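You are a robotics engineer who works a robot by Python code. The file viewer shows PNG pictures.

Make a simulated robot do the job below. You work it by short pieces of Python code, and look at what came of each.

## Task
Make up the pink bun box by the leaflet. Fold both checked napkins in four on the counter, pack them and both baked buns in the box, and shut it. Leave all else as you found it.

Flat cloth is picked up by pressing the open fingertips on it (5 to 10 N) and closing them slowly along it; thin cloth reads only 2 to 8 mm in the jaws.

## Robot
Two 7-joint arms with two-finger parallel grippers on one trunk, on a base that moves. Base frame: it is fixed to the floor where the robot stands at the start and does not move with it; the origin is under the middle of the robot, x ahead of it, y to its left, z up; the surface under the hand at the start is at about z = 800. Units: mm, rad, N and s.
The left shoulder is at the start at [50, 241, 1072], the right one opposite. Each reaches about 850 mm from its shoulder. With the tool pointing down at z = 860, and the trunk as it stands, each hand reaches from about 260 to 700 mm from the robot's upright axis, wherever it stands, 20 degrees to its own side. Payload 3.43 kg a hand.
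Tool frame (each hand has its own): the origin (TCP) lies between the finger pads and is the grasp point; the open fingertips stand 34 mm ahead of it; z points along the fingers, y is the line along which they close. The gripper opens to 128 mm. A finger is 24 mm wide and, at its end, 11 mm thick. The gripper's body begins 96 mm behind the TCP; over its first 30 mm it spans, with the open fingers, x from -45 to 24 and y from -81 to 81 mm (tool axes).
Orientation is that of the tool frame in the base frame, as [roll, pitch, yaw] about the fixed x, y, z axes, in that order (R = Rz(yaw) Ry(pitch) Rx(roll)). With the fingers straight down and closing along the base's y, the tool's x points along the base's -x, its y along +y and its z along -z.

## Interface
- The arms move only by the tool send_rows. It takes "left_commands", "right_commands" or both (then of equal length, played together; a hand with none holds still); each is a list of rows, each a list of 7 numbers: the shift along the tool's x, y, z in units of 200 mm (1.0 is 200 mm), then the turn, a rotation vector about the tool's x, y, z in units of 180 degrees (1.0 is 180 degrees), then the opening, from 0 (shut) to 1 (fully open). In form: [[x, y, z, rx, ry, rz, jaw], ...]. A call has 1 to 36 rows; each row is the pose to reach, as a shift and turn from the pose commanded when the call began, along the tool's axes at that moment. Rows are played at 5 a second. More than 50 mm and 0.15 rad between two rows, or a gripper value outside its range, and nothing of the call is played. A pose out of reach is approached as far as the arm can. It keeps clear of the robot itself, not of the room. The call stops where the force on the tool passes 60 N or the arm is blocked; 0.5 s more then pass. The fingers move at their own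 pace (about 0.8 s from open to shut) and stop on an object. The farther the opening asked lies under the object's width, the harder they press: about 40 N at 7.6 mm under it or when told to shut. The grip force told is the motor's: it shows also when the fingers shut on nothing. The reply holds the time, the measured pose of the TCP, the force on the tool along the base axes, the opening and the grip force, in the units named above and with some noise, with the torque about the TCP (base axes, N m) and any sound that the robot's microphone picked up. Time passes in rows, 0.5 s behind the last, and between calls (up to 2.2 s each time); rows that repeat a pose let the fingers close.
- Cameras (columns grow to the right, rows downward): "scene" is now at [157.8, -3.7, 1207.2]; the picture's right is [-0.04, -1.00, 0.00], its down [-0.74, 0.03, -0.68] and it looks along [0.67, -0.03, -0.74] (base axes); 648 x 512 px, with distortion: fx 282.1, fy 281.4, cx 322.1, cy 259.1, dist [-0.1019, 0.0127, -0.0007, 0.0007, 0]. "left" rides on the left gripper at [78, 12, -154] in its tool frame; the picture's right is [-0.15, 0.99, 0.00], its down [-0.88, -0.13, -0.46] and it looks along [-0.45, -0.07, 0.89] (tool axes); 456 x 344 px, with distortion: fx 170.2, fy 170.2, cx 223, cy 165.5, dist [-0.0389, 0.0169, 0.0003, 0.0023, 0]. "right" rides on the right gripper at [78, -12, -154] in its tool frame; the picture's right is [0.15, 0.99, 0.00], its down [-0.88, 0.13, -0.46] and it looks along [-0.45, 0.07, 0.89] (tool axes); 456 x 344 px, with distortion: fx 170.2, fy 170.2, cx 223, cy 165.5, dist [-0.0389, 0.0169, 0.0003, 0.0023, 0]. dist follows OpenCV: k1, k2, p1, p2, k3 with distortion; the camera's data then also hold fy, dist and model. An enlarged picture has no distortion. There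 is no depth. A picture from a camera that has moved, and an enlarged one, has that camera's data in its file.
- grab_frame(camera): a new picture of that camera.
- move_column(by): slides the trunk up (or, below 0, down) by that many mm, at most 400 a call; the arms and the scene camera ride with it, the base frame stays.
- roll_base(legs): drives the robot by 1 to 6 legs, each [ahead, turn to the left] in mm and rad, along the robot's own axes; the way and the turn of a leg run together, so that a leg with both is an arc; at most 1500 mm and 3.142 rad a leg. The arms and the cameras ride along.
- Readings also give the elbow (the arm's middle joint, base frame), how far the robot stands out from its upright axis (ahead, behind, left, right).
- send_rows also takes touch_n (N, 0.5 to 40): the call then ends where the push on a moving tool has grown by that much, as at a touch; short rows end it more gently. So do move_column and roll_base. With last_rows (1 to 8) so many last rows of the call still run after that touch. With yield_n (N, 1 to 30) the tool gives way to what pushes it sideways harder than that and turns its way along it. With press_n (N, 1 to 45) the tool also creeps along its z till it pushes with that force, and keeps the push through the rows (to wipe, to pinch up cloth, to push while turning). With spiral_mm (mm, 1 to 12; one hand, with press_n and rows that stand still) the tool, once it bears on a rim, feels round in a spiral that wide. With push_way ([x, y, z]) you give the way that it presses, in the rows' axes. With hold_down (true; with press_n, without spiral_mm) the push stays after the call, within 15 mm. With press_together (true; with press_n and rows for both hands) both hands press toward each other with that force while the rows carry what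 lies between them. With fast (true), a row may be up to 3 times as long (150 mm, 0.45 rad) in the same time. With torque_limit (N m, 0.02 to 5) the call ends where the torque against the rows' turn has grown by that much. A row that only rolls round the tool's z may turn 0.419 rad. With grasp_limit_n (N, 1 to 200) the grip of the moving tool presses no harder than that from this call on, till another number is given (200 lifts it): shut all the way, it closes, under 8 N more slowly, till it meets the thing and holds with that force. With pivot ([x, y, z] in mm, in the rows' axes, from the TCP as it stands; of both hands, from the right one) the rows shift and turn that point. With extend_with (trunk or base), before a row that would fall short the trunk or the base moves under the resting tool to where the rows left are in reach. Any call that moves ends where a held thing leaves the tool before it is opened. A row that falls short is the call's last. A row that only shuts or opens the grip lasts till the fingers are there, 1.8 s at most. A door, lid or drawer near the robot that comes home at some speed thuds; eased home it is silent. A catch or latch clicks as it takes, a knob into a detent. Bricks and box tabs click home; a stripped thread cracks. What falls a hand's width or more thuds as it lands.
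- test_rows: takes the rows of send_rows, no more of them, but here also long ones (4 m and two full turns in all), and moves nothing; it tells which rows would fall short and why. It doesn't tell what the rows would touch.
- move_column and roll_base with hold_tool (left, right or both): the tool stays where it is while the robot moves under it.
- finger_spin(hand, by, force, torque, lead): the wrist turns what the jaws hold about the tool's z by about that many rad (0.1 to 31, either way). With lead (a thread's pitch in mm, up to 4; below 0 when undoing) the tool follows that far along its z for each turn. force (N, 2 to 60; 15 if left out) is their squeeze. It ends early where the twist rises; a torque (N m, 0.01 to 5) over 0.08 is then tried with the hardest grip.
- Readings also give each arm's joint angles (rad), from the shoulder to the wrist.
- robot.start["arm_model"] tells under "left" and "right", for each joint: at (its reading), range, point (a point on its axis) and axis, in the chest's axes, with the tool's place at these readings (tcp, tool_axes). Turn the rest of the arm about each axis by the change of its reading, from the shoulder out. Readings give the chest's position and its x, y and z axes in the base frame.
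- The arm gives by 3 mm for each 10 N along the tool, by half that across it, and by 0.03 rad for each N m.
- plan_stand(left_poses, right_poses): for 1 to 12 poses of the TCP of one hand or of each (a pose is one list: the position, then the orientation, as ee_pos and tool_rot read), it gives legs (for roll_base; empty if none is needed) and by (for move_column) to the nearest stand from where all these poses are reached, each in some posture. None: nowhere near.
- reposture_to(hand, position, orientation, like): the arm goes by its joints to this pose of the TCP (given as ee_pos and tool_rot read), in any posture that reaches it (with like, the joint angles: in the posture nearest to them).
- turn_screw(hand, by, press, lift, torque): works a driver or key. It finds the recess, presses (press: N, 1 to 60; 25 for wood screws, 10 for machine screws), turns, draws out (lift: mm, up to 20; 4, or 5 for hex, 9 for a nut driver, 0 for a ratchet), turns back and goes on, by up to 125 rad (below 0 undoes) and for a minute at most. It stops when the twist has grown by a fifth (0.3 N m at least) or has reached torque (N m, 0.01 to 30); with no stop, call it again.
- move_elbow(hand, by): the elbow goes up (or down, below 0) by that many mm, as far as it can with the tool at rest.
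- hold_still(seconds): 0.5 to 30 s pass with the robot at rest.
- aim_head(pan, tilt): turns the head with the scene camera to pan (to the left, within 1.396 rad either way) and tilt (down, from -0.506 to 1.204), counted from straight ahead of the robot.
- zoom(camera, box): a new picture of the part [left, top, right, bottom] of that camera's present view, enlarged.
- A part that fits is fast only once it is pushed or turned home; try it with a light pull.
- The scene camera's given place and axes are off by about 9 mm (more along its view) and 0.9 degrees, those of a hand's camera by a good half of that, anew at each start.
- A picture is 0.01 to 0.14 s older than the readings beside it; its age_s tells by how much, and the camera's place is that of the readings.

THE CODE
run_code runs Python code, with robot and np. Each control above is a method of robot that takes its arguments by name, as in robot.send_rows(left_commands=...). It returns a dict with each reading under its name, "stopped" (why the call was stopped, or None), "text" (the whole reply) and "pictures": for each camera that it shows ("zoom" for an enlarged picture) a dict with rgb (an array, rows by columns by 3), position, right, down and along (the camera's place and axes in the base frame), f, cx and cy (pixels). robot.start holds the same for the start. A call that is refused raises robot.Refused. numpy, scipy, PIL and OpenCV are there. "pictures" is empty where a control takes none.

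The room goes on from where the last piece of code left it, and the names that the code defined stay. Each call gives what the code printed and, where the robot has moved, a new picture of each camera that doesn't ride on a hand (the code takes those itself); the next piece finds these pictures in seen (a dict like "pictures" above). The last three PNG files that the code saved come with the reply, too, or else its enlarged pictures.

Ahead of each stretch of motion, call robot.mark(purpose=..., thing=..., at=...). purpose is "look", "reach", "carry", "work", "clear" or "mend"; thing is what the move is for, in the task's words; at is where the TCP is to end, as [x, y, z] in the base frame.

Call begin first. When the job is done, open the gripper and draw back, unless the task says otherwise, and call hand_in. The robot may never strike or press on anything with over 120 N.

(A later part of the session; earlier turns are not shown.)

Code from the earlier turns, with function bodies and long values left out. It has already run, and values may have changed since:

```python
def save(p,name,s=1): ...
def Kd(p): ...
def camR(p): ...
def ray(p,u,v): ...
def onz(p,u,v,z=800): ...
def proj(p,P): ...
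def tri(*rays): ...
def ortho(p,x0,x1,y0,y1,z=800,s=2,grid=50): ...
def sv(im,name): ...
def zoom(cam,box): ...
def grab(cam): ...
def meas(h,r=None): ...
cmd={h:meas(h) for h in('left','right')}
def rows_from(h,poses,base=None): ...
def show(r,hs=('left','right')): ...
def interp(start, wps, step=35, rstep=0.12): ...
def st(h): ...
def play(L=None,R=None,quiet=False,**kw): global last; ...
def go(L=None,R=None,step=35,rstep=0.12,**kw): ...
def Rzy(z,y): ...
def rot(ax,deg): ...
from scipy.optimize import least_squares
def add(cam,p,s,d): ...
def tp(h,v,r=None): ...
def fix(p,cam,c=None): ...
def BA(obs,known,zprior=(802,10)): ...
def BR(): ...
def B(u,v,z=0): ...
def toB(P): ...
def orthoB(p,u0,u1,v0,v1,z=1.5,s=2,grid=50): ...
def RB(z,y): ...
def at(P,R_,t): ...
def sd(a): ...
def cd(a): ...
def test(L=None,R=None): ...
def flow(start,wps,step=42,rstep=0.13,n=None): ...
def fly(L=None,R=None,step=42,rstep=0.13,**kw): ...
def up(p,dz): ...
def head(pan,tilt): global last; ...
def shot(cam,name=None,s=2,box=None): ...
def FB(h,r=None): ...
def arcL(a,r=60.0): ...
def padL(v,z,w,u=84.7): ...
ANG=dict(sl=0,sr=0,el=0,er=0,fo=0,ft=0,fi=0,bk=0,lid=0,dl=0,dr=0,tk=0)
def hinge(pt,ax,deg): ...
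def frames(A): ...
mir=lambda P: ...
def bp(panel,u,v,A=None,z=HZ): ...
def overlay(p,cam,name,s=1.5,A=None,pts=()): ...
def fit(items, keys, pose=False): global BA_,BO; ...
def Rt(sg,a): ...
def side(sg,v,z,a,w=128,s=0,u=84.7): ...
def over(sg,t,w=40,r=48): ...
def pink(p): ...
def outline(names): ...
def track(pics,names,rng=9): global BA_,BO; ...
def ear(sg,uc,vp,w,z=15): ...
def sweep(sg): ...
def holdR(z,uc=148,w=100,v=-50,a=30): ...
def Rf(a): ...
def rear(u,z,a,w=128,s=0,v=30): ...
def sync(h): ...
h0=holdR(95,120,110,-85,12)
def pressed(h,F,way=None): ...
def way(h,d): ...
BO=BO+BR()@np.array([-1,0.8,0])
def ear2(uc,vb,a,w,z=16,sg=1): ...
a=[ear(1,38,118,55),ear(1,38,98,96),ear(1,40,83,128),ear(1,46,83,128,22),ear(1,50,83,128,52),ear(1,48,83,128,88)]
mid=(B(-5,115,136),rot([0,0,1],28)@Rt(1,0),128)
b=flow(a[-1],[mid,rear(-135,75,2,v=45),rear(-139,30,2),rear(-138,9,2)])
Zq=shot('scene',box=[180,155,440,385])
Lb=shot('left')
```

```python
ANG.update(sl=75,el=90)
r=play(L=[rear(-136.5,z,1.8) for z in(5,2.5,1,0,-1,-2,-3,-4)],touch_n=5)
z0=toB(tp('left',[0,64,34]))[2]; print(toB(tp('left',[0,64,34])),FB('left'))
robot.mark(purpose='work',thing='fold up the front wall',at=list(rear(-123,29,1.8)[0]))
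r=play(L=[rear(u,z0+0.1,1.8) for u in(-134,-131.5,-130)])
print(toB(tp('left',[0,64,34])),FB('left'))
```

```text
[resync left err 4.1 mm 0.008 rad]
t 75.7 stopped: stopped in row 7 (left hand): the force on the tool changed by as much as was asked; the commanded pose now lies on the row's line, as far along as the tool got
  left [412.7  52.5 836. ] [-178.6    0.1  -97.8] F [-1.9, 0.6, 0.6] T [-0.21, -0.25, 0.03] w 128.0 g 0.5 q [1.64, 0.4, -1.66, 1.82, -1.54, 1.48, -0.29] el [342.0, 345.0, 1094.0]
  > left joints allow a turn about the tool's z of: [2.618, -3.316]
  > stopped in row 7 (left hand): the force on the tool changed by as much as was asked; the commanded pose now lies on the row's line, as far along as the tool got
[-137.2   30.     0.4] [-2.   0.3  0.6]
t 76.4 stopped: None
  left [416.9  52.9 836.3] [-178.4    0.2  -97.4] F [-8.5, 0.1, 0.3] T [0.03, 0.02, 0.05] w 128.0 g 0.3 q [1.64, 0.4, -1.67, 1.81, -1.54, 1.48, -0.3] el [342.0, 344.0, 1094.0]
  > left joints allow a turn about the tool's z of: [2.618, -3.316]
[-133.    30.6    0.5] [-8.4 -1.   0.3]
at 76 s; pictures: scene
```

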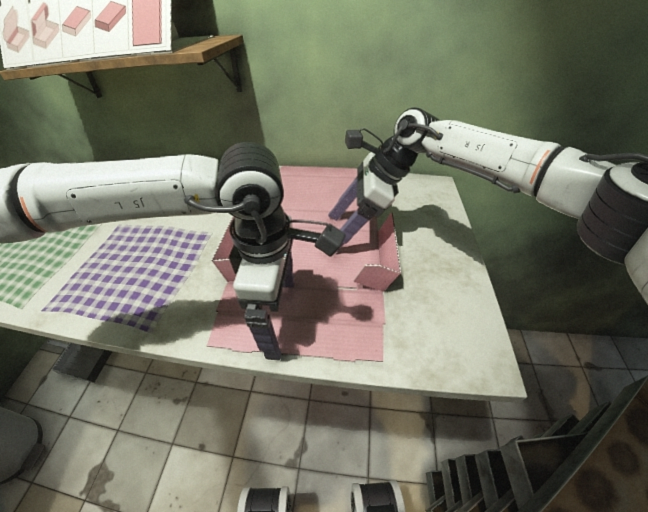

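```python
r=play(L=[rear(-68-61.7*cd(t),0.7+65*sd(t),1.8) for t in(2,6,12,19,27)])
print(toB(tp('left',[0,64,34])),FB('left'))
Zs=shot('scene','z.png',2,box=[290,250,420,380])
```

```text
t 77.8 stopped: None
  left [421.8  52.5 864.9] [-179.     0.3  -97.7] F [-10.6, 4.7, -0.1] T [-0.21, 0.07, -0.23] w 128.0 g 0.2 q [1.69, 0.39, -1.63, 1.77, -1.48, 1.54, -0.33] el [342.0, 342.0, 1107.0]
  > left joints allow a turn about the tool's z of: [2.618, -3.316]
[-128.5   31.2   29.8] [-11.1   3.3  -0.1]
at 78 s; pictures: scene, z.png
```

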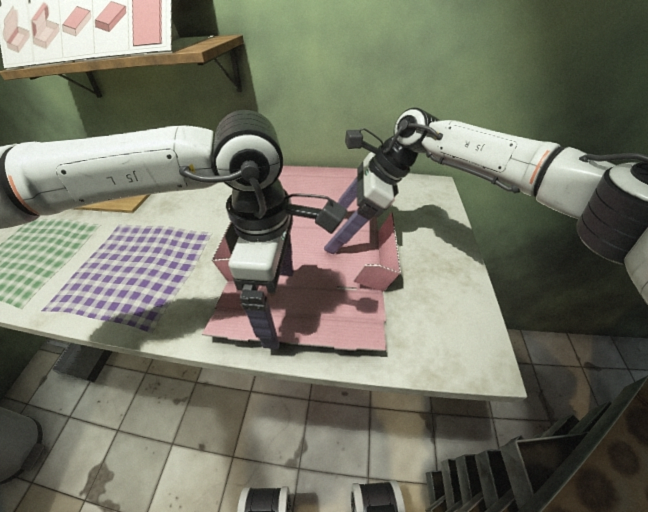

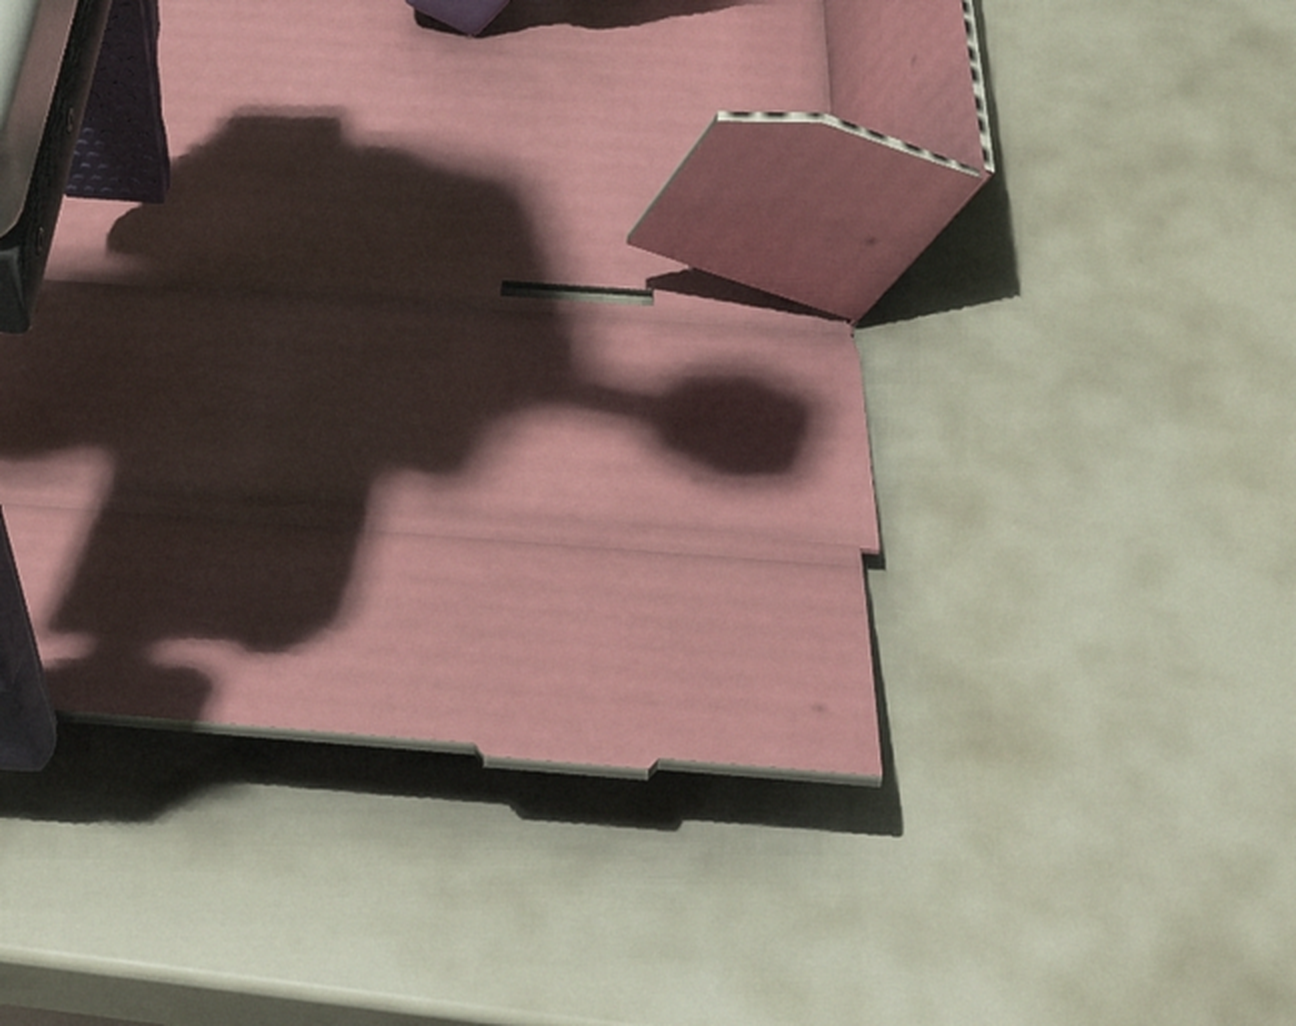

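```python
def fitfront(items):
    def f(x):
        A=dict(fo=x[0],ft=x[1]/2,fi=x[1]/2);res=[]
        for p,cam,s,pan,u,v,U,V in items:
            P=B(*bp(pan,u,v,A));q=fix(p,cam)
            res+=list((proj(q,P)[0]-[(U+.5)/s-.5,(V+.5)/s-.5])*np.linalg.norm(P-q['position'])/p['f'])
        return res
    s=least_squares(f,[ANG['fo']+1.,ANG['ft']+ANG['fi']+1.]);ANG.update(fo=s.x[0],ft=s.x[1]/2,fi=s.x[1]/2)
    print('psi,beta',s.x,'res',np.array(s.fun),'edge',bp('fi',-132.7,30,z=0))
fitfront([(Zs,'scene',2,'fo',-66,-147.5,879,549),(Zs,'scene',2,'fi',-132.7,-141,881,777)])
r=play(L=[rear(-121.5,38,1.8),rear(-118.5,47,1.8),rear(-114.5,56,1.8)])
print(toB(tp('left',[0,64,34])),FB('left'))
Zs=shot('scene','z0.png',2,box=[290,250,420,380])
r=play(L=[rear(-123,47,3),rear(-132,34,8),rear(-137,20,14),rear(-136,11,20)])
Zt=shot('scene','z.png',2,box=[290,250,420,380]); Lb=shot('left','l.png',2.5)
```

```text
psi,beta [ 6.  13.7] res [1.2 0.5 2.2 0.4] edge [-129.3   30.    28.9]
t 78.8 stopped: None
  left [431.8  51.3 891. ] [-178.8    0.3  -97.6] F [-8.1, 2.9, 0.5] T [-0.13, 0.03, -0.22] w 128.0 g 0.7 q [1.72, 0.38, -1.59, 1.72, -1.44, 1.58, -0.36] el [342.0, 338.0, 1119.0]
  > left joints allow a turn about the tool's z of: [2.618, -3.316]
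[-118.3   31.2   55.7] [-8.4  1.8  0.5]
t 80.1 stopped: None
  left [399.2  55.  864.4] [-159.7    0.2  -97.2] F [2.7, 0.7, -0.2] T [0.01, 0.43, 0.09] w 127.8 g 0.1 q [1.73, 0.47, -1.68, 2.16, -1.83, 1.46, 0.02] el [333.0, 363.0, 1116.0]
  > left joints allow a turn about the tool's z of: [2.967, -3.142]
at 80 s; pictures: scene, z0.png, z.png, l.png
```

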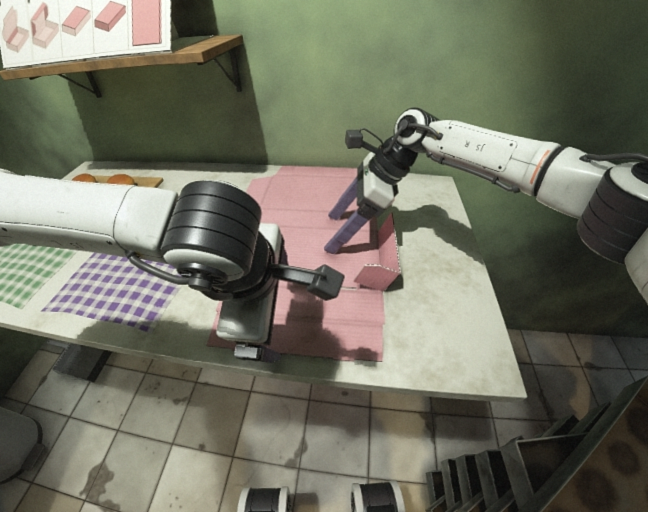

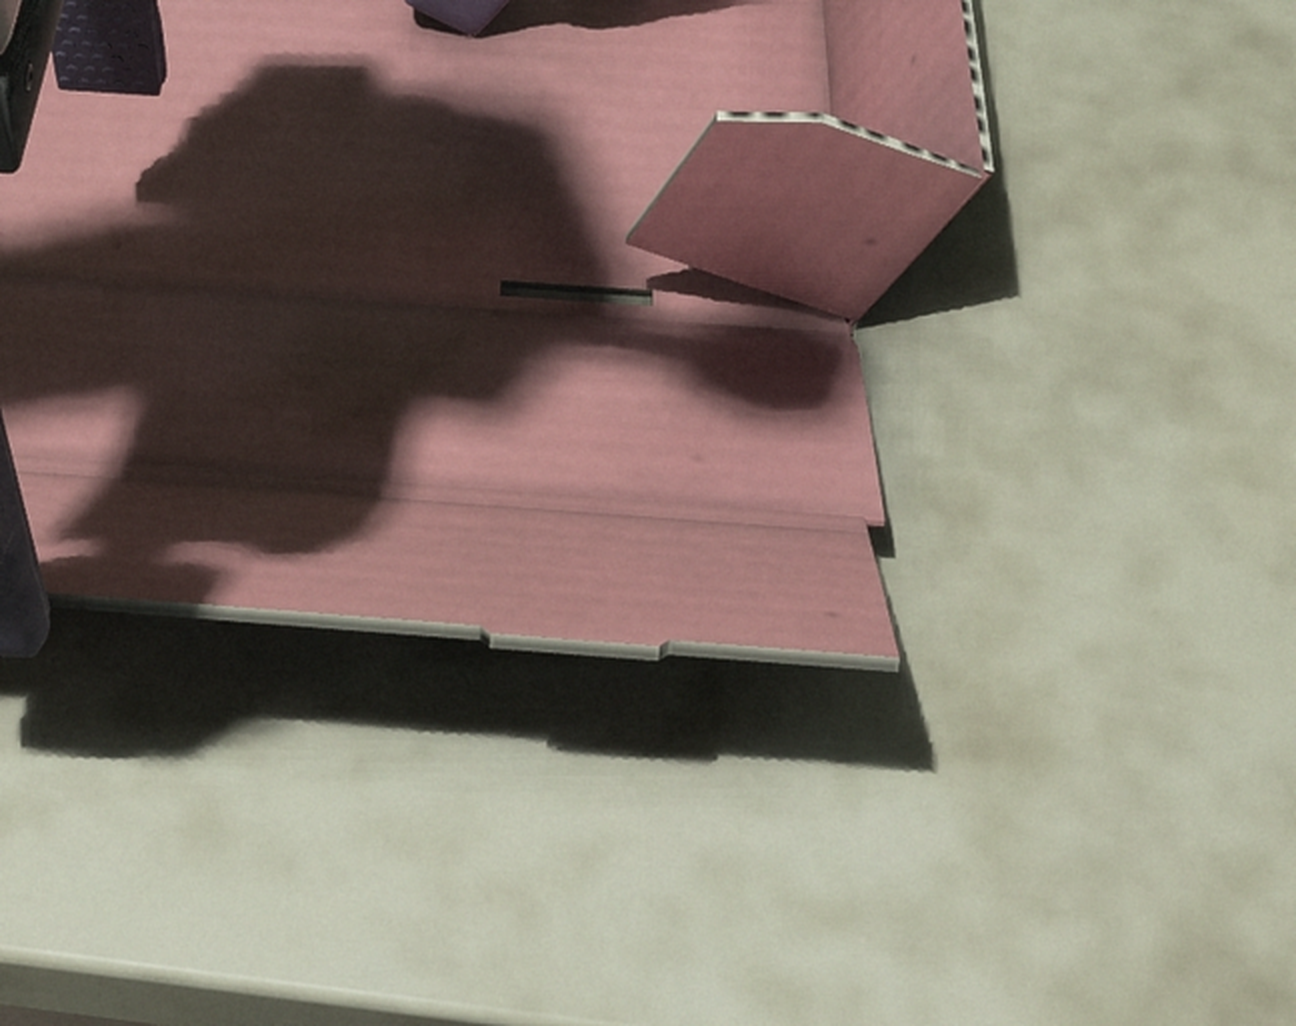

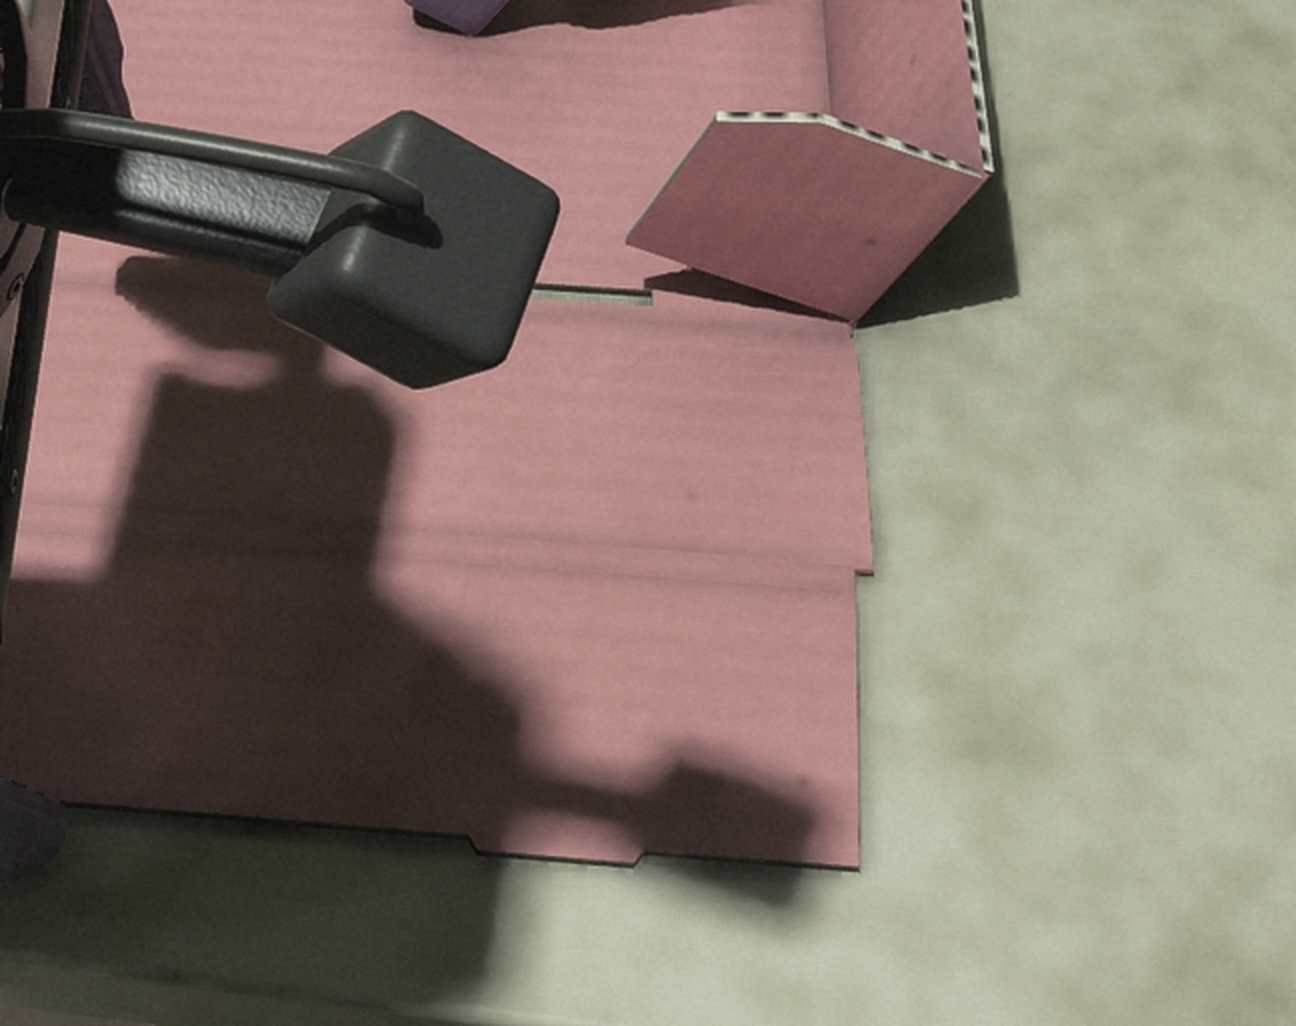

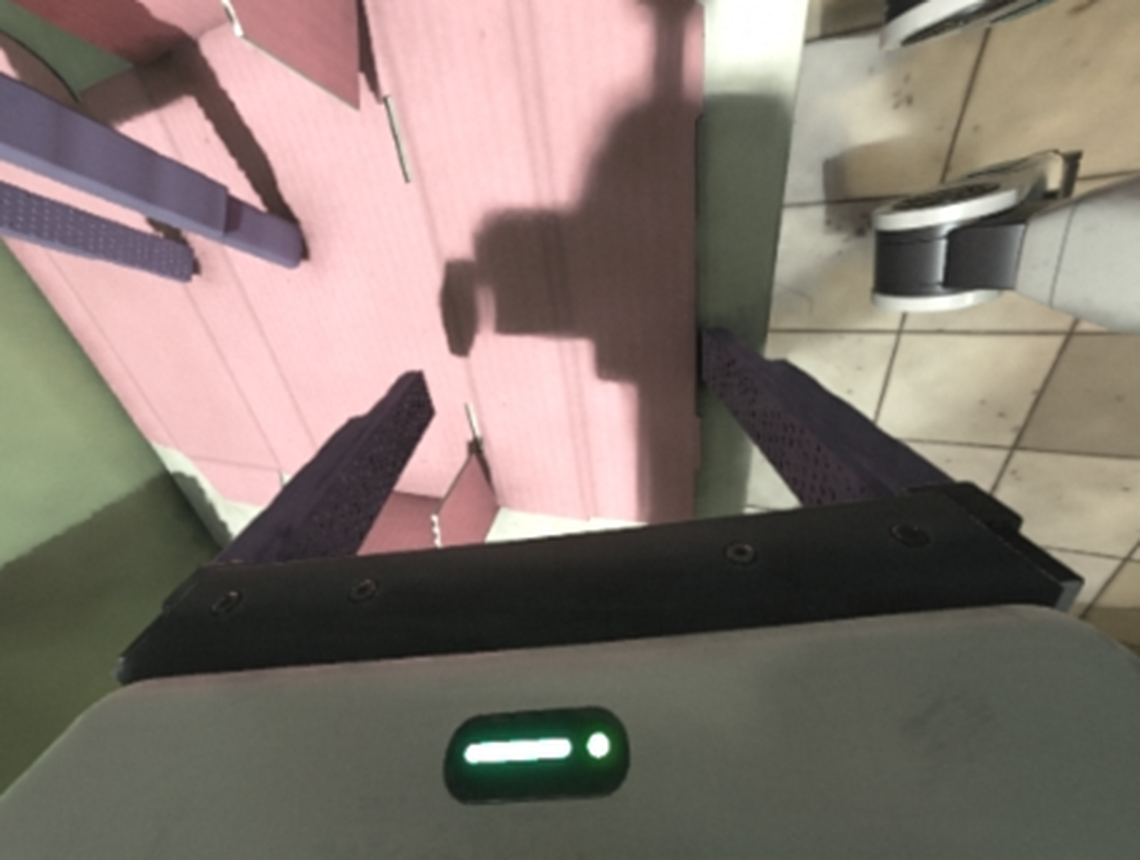

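```python
fitfront([(Zs,'scene',2,'fo',-66,-147.5,884,523),(Zs,'scene',2,'fi',-132.7,-141,898,660)])
ANG.update(fo=0,ft=0,fi=0)
TE=[onz(fix(Zt,'scene'),u/2,v/2,800) for u,v in((0,952),(1100,1026))]; print([toB(x) for x in TE])
robot.mark(purpose='mend',thing='front wall of the box',at=list(rear(-200,-13,18)[0]))
r=play(L=flow(st('left'),[rear(-175,14,19),rear(-198,3,18),rear(-201,-13,18)],step=25))
robot.mark(purpose='carry',thing='slide the box blank to the counter edge',at=list(holdR(2,90)[0]))
p,R_=cmd['right']; du=BR()@np.array([-1.,0,0])
r=play(R=[(p+du*d,R_,100) for d in(0,6,18,32,45,54,58)],press_n=22,hold_down=True,push_way=way('right',[0,0,-1]))
Zq=shot('scene',box=[180,170,440,400]); overlay(Zq,'scene','z0.png',2); Lb=shot('left','l.png',2.5)
```

```text
psi,beta [13.7 23.6] res [1.2 0.5 2.3 0.2] edge [-119.    30.    55.1]
[array([-163.4,   27.3,    0. ]), array([-159.6, -182.9,    0. ])]
t 81.6 stopped: None
  left [337.1  63.1 838.8] [-161.5   -0.1  -97.7] F [1.1, 0.3, 1.8] T [0.04, 0.24, 0.22] w 127.8 g 0.0 q [1.69, 0.47, -1.73, 2.35, -1.88, 1.48, 0.21] el [334.0, 363.0, 1107.0]
  > left joints allow a turn about the tool's z of: [3.316, -2.967]
  [resync right err 5.9 mm 0.010 rad]
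t 83.4 stopped: None
  right [570.7 -55.2 838. ] [179.8 -31.2  81.8] F [10.1, -3.7, 23.6] T [0.48, 0.76, 0.02] w 99.0 g 0.0 q [1.61, 0.5, -1.75, 1.31, -1.13, 1.0, -0.77] el [331.0, -374.0, 1082.0]
  > right joints allow a turn about the tool's z of: [4.189, -2.269]
at 83 s; pictures: scene, z0.png, l.png
```

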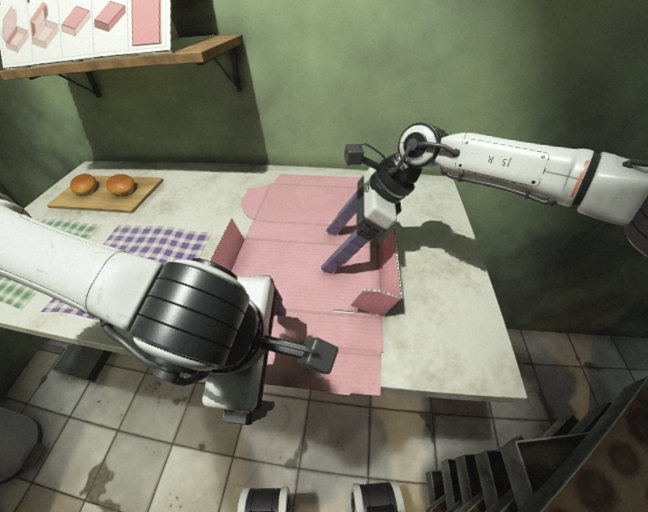

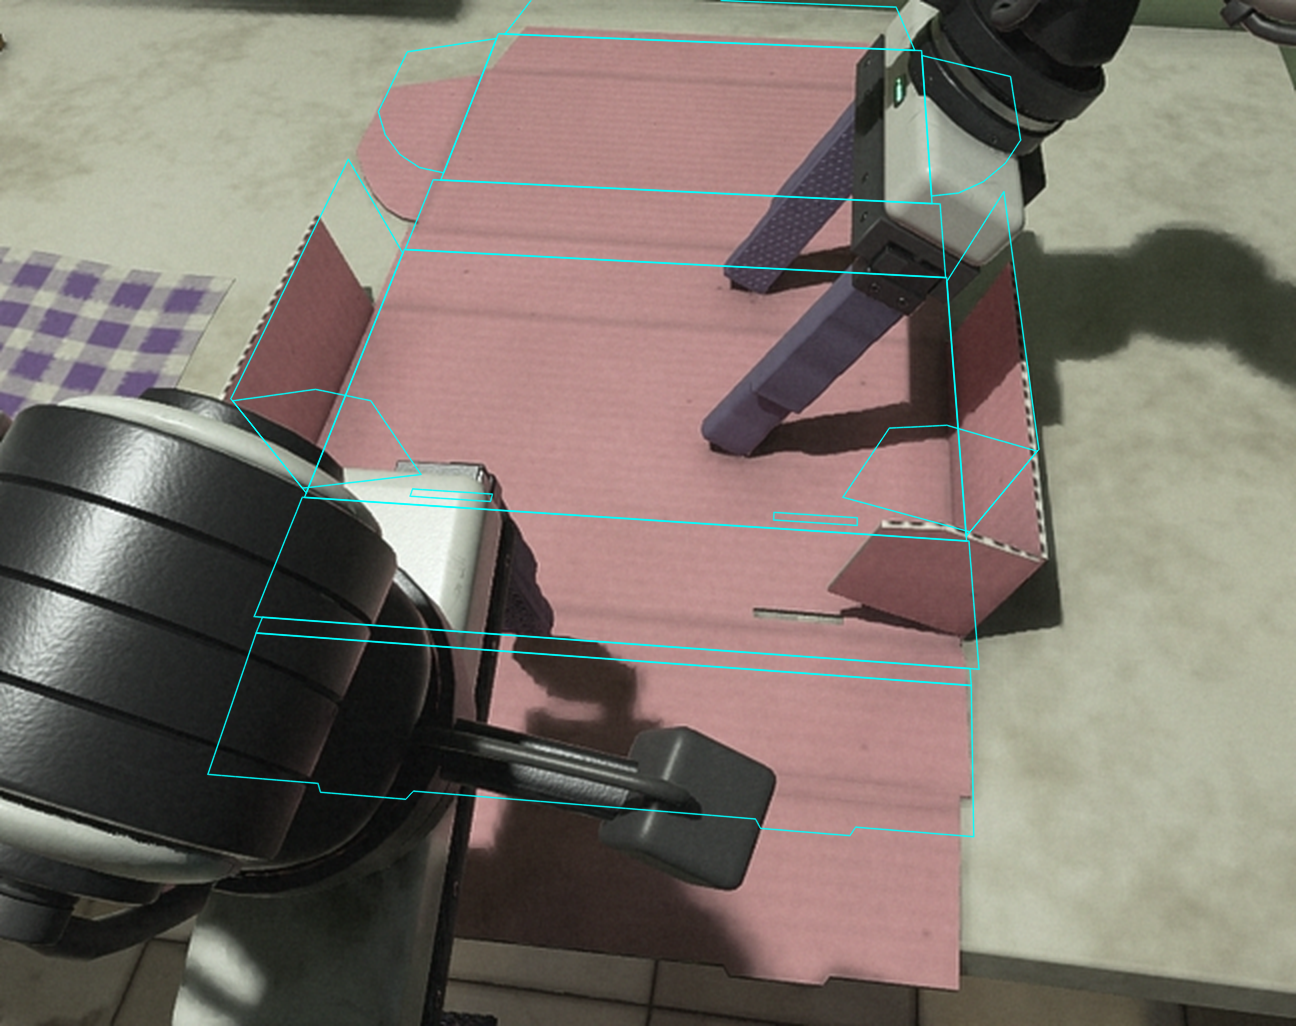

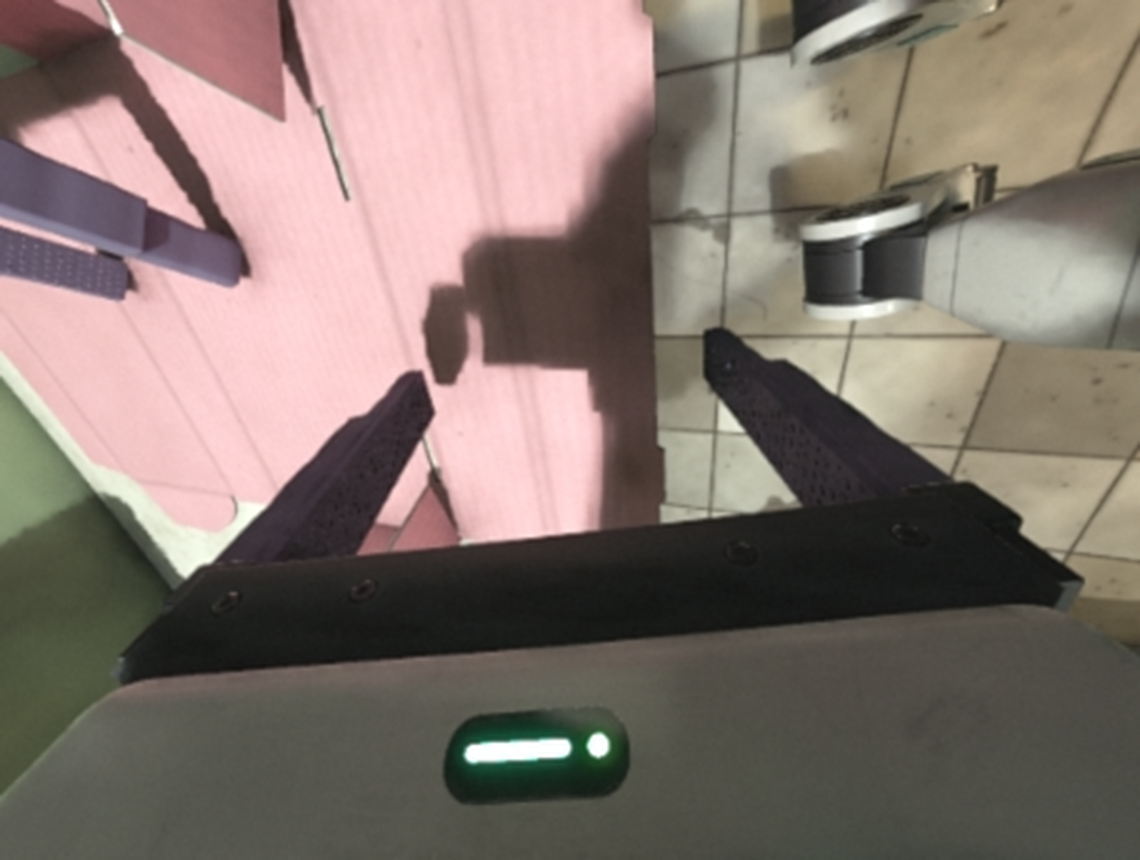

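```python
fit([(Zq,'scene',2,'base',6.7,-63,753,608),(Zq,'scene',2,'fi',-132.7,-141,959,988),(Zq,'scene',2,'tk',451.5,126,527,27),(Zq,'scene',2,'fo',-66,-144,961,797),(Lb,'left',2.5,'base',6.7,-63,344,200),(Lb,'left',2.5,'base',6.7,-99.5,315,109)],[],pose=True)
overlay(Zq,'scene','z0.png',2)
print('left pad',toB(tp('left',[0,64,34])),'right tips',toB(tp('right',[-12,55,34])),toB(tp('right',[-12,-55,34])),[toB(x) for x in TE])
def FA(psi,beta): return dict(fo=psi,ft=beta/2,fi=beta/2)
def onI(psi,beta,d=0,z=0): q=bp('fi',-132.7+d,0,FA(psi,beta),z); return q[0],q[2]
for x in((0,0),(6,13),(14,24),(22,36),(30,42),(45,35),(60,25),(75,12),(90,0)): print(x,np.round(onI(*x),1),np.round(onI(*x,d=40,z=1),1))
```

```text
shift [-47.8  12.6] turn -1.0872534273845476 BO [434.4  25.9 800. ] -8.657015303313745
{} res mm [ 0.  -0.1 -0.8  0.2 -0.3  0.4 -1.1 -0.7  0.2  0.  -0.2 -1.5]
left pad [-151.4   21.6  -14.2] right tips [202.  -51.9   2.9] [ 92.  -52.7   2.5] [array([-114.8,   19. ,    0. ]), array([-107. , -191.1,    0. ])]
(0, 0) [-132.7    0. ] [-92.7   1. ]
(6, 13) [-129.5   28. ] [-91.4  16. ]
(14, 24) [-118.4   56.2] [-86.3  32.4]
(22, 36) [-99.6  80.7] [-77.5  47.3]
(30, 42) [-81.5  96.2] [-68.2  58.5]
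(45, 35) [-62.2 112.3] [-54.2  73.1]
(60, 25) [-42.8 123.6] [-38.3  83.8]
(75, 12) [-24.5 130.3] [-21.4  90.4]
(90, 0) [ -4.  132.7] [-3.  92.7]
at 83 s; pictures: z0.png
```

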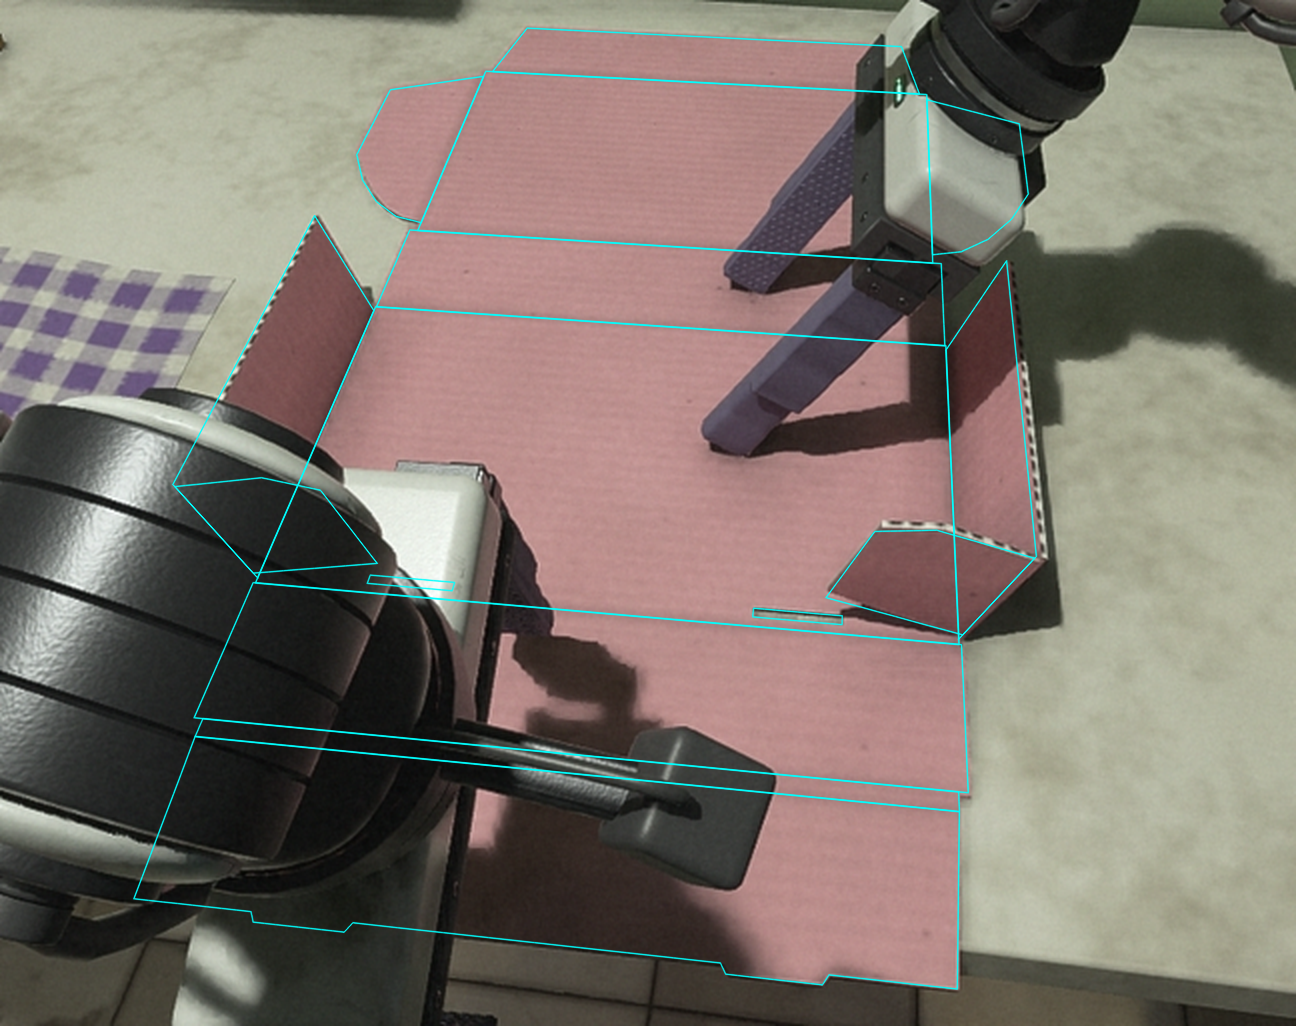

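```python
def edgep(psi,beta,a,w=128,s=22,pre=0):
    u,z=onI(psi,beta); ch=np.radians(psi+beta/2)
    return rear(u+pre*np.cos(ch),z-pre*np.sin(ch),a,w,s)
def tipp(psi,beta,a,w,d=22,pre=2):
    u,z=onI(psi,beta,d,pre); return rear(u,z,a,w)
rows=[rear(-140,-20,18),edgep(0,0,18,pre=-2),edgep(0,0,18,pre=1),edgep(3,7,18,pre=2),edgep(7,15,18,pre=2),edgep(13,25,18,pre=2),edgep(17,38,18,110,pre=2),edgep(19,53,18,90,pre=2),tipp(20,62,18,70),tipp(22,70,18,55)]
test(L=rows)
robot.mark(purpose='work',thing='fold up the front wall',at=list(rows[-1][0]))
r=play(L=rows)
print(toB(tp('left',[0,27.5,34])),onI(22,70,22,2),FB('left'),FB('right'))
Zs=shot('scene',box=[270,240,420,390]); overlay(Zs,'scene','z.png',2,FA(22,70)); Lb=shot('left'); overlay(Lb,'left','l.png',2.5,FA(22,70))
```

```text
every row is in reach
t 85.7 stopped: None
  left [390.6  63.3 910.8] [-162.3    0.2  -98.6] F [-2.7, 3.6, -0.7] T [-0.47, 0.5, -0.09] w 55.2 g 2.0 q [1.82, 0.51, -1.6, 2.15, -1.64, 1.5, -0.06] el [322.0, 374.0, 1144.0]
  > left joints allow a turn about the tool's z of: [2.793, -3.142]
[-64.8  30.5  70.1] (np.float64(-62.68317315065013), np.float64(70.37936635372418)) [-3.2  3.2 -0.7] [10.  -1.6 22.5]
at 86 s; pictures: scene, z.png, l.png
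```

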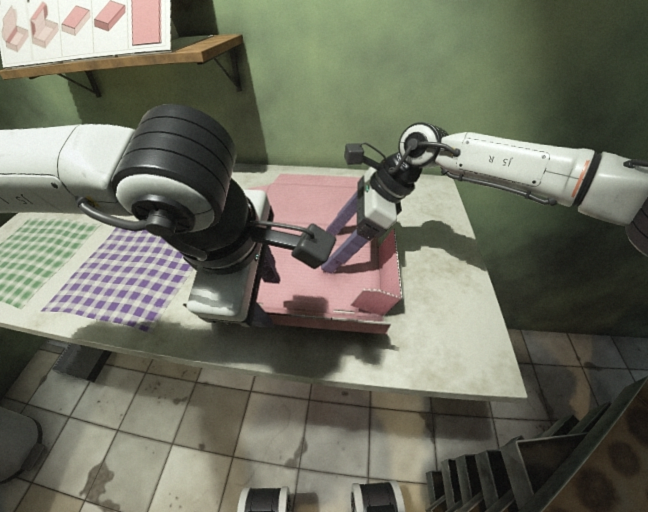

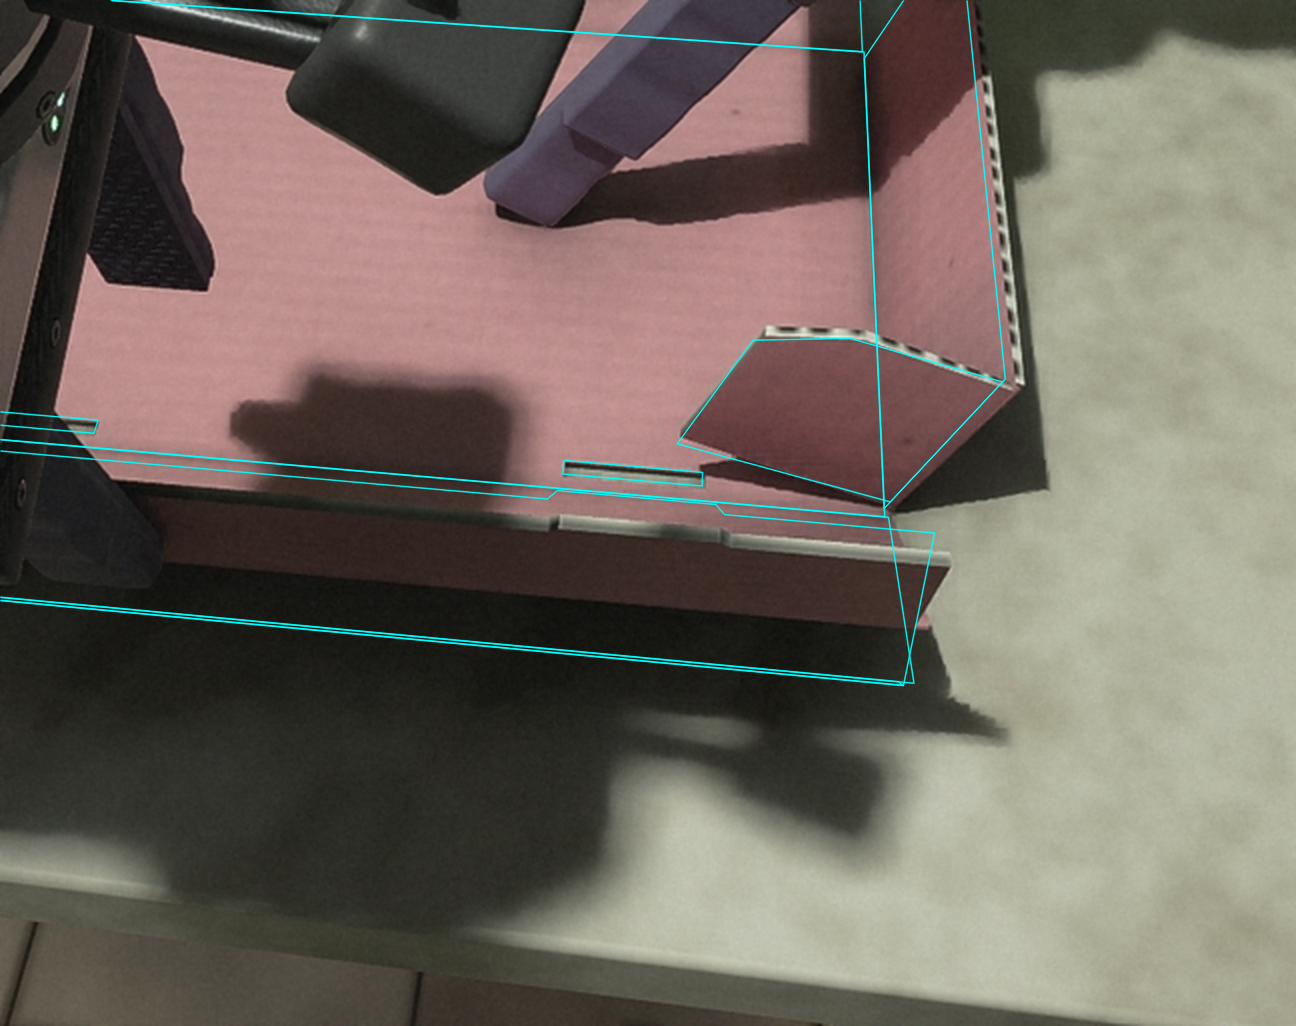

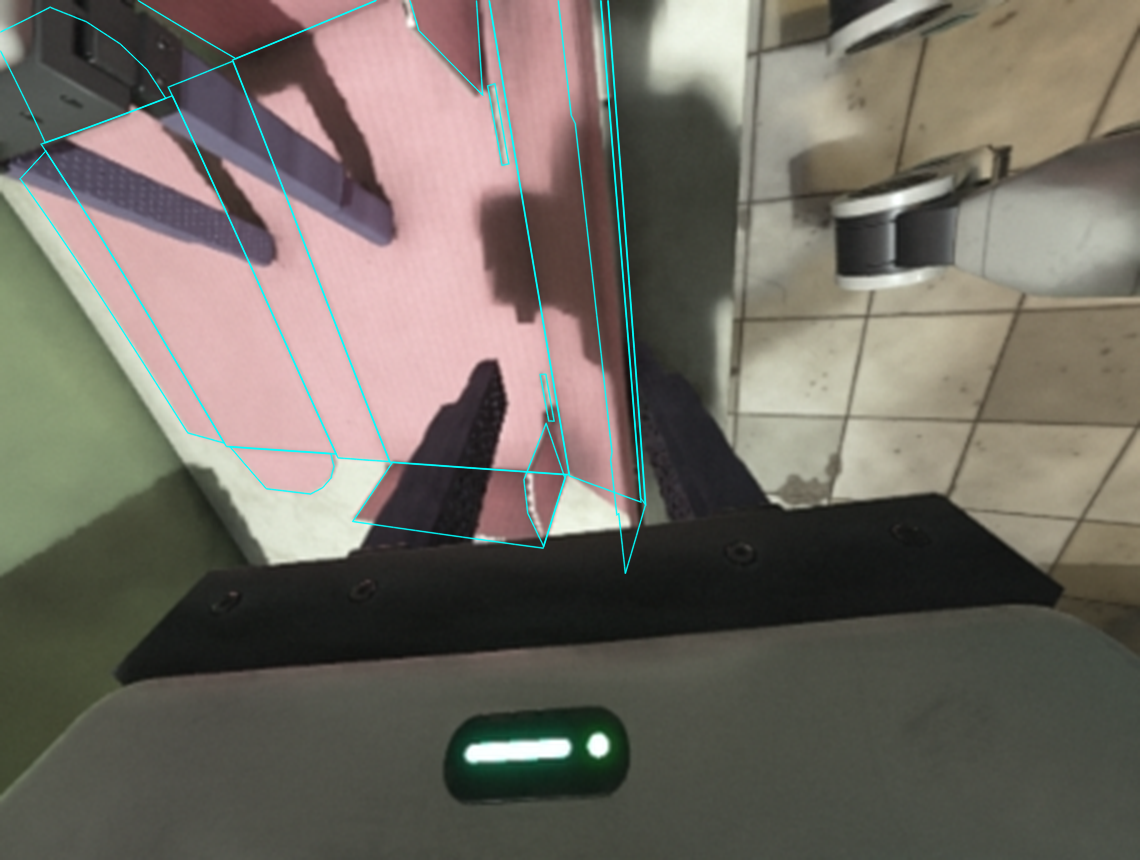

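```python
fitfront([(Zs,'scene',2,'fo',-66,-147.5,928,624),(Zs,'scene',2,'fi',-132.7,-141,948,553)])
print(bp('fo',-66,0,z=0))
overlay(Zs,'scene','z.png',2); overlay(Lb,'left','l.png',2.5)
Rb=shot('right'); overlay(Rb,'right','r.png',2.5)
```

```text
psi,beta [36.9 36.7] res [-1.3 -0.1 -0.1  0. ] edge [-75.3  30.  103.3]
[-54.4   0.   38.8]
at 86 s; pictures: z.png, l.png, r.png
```

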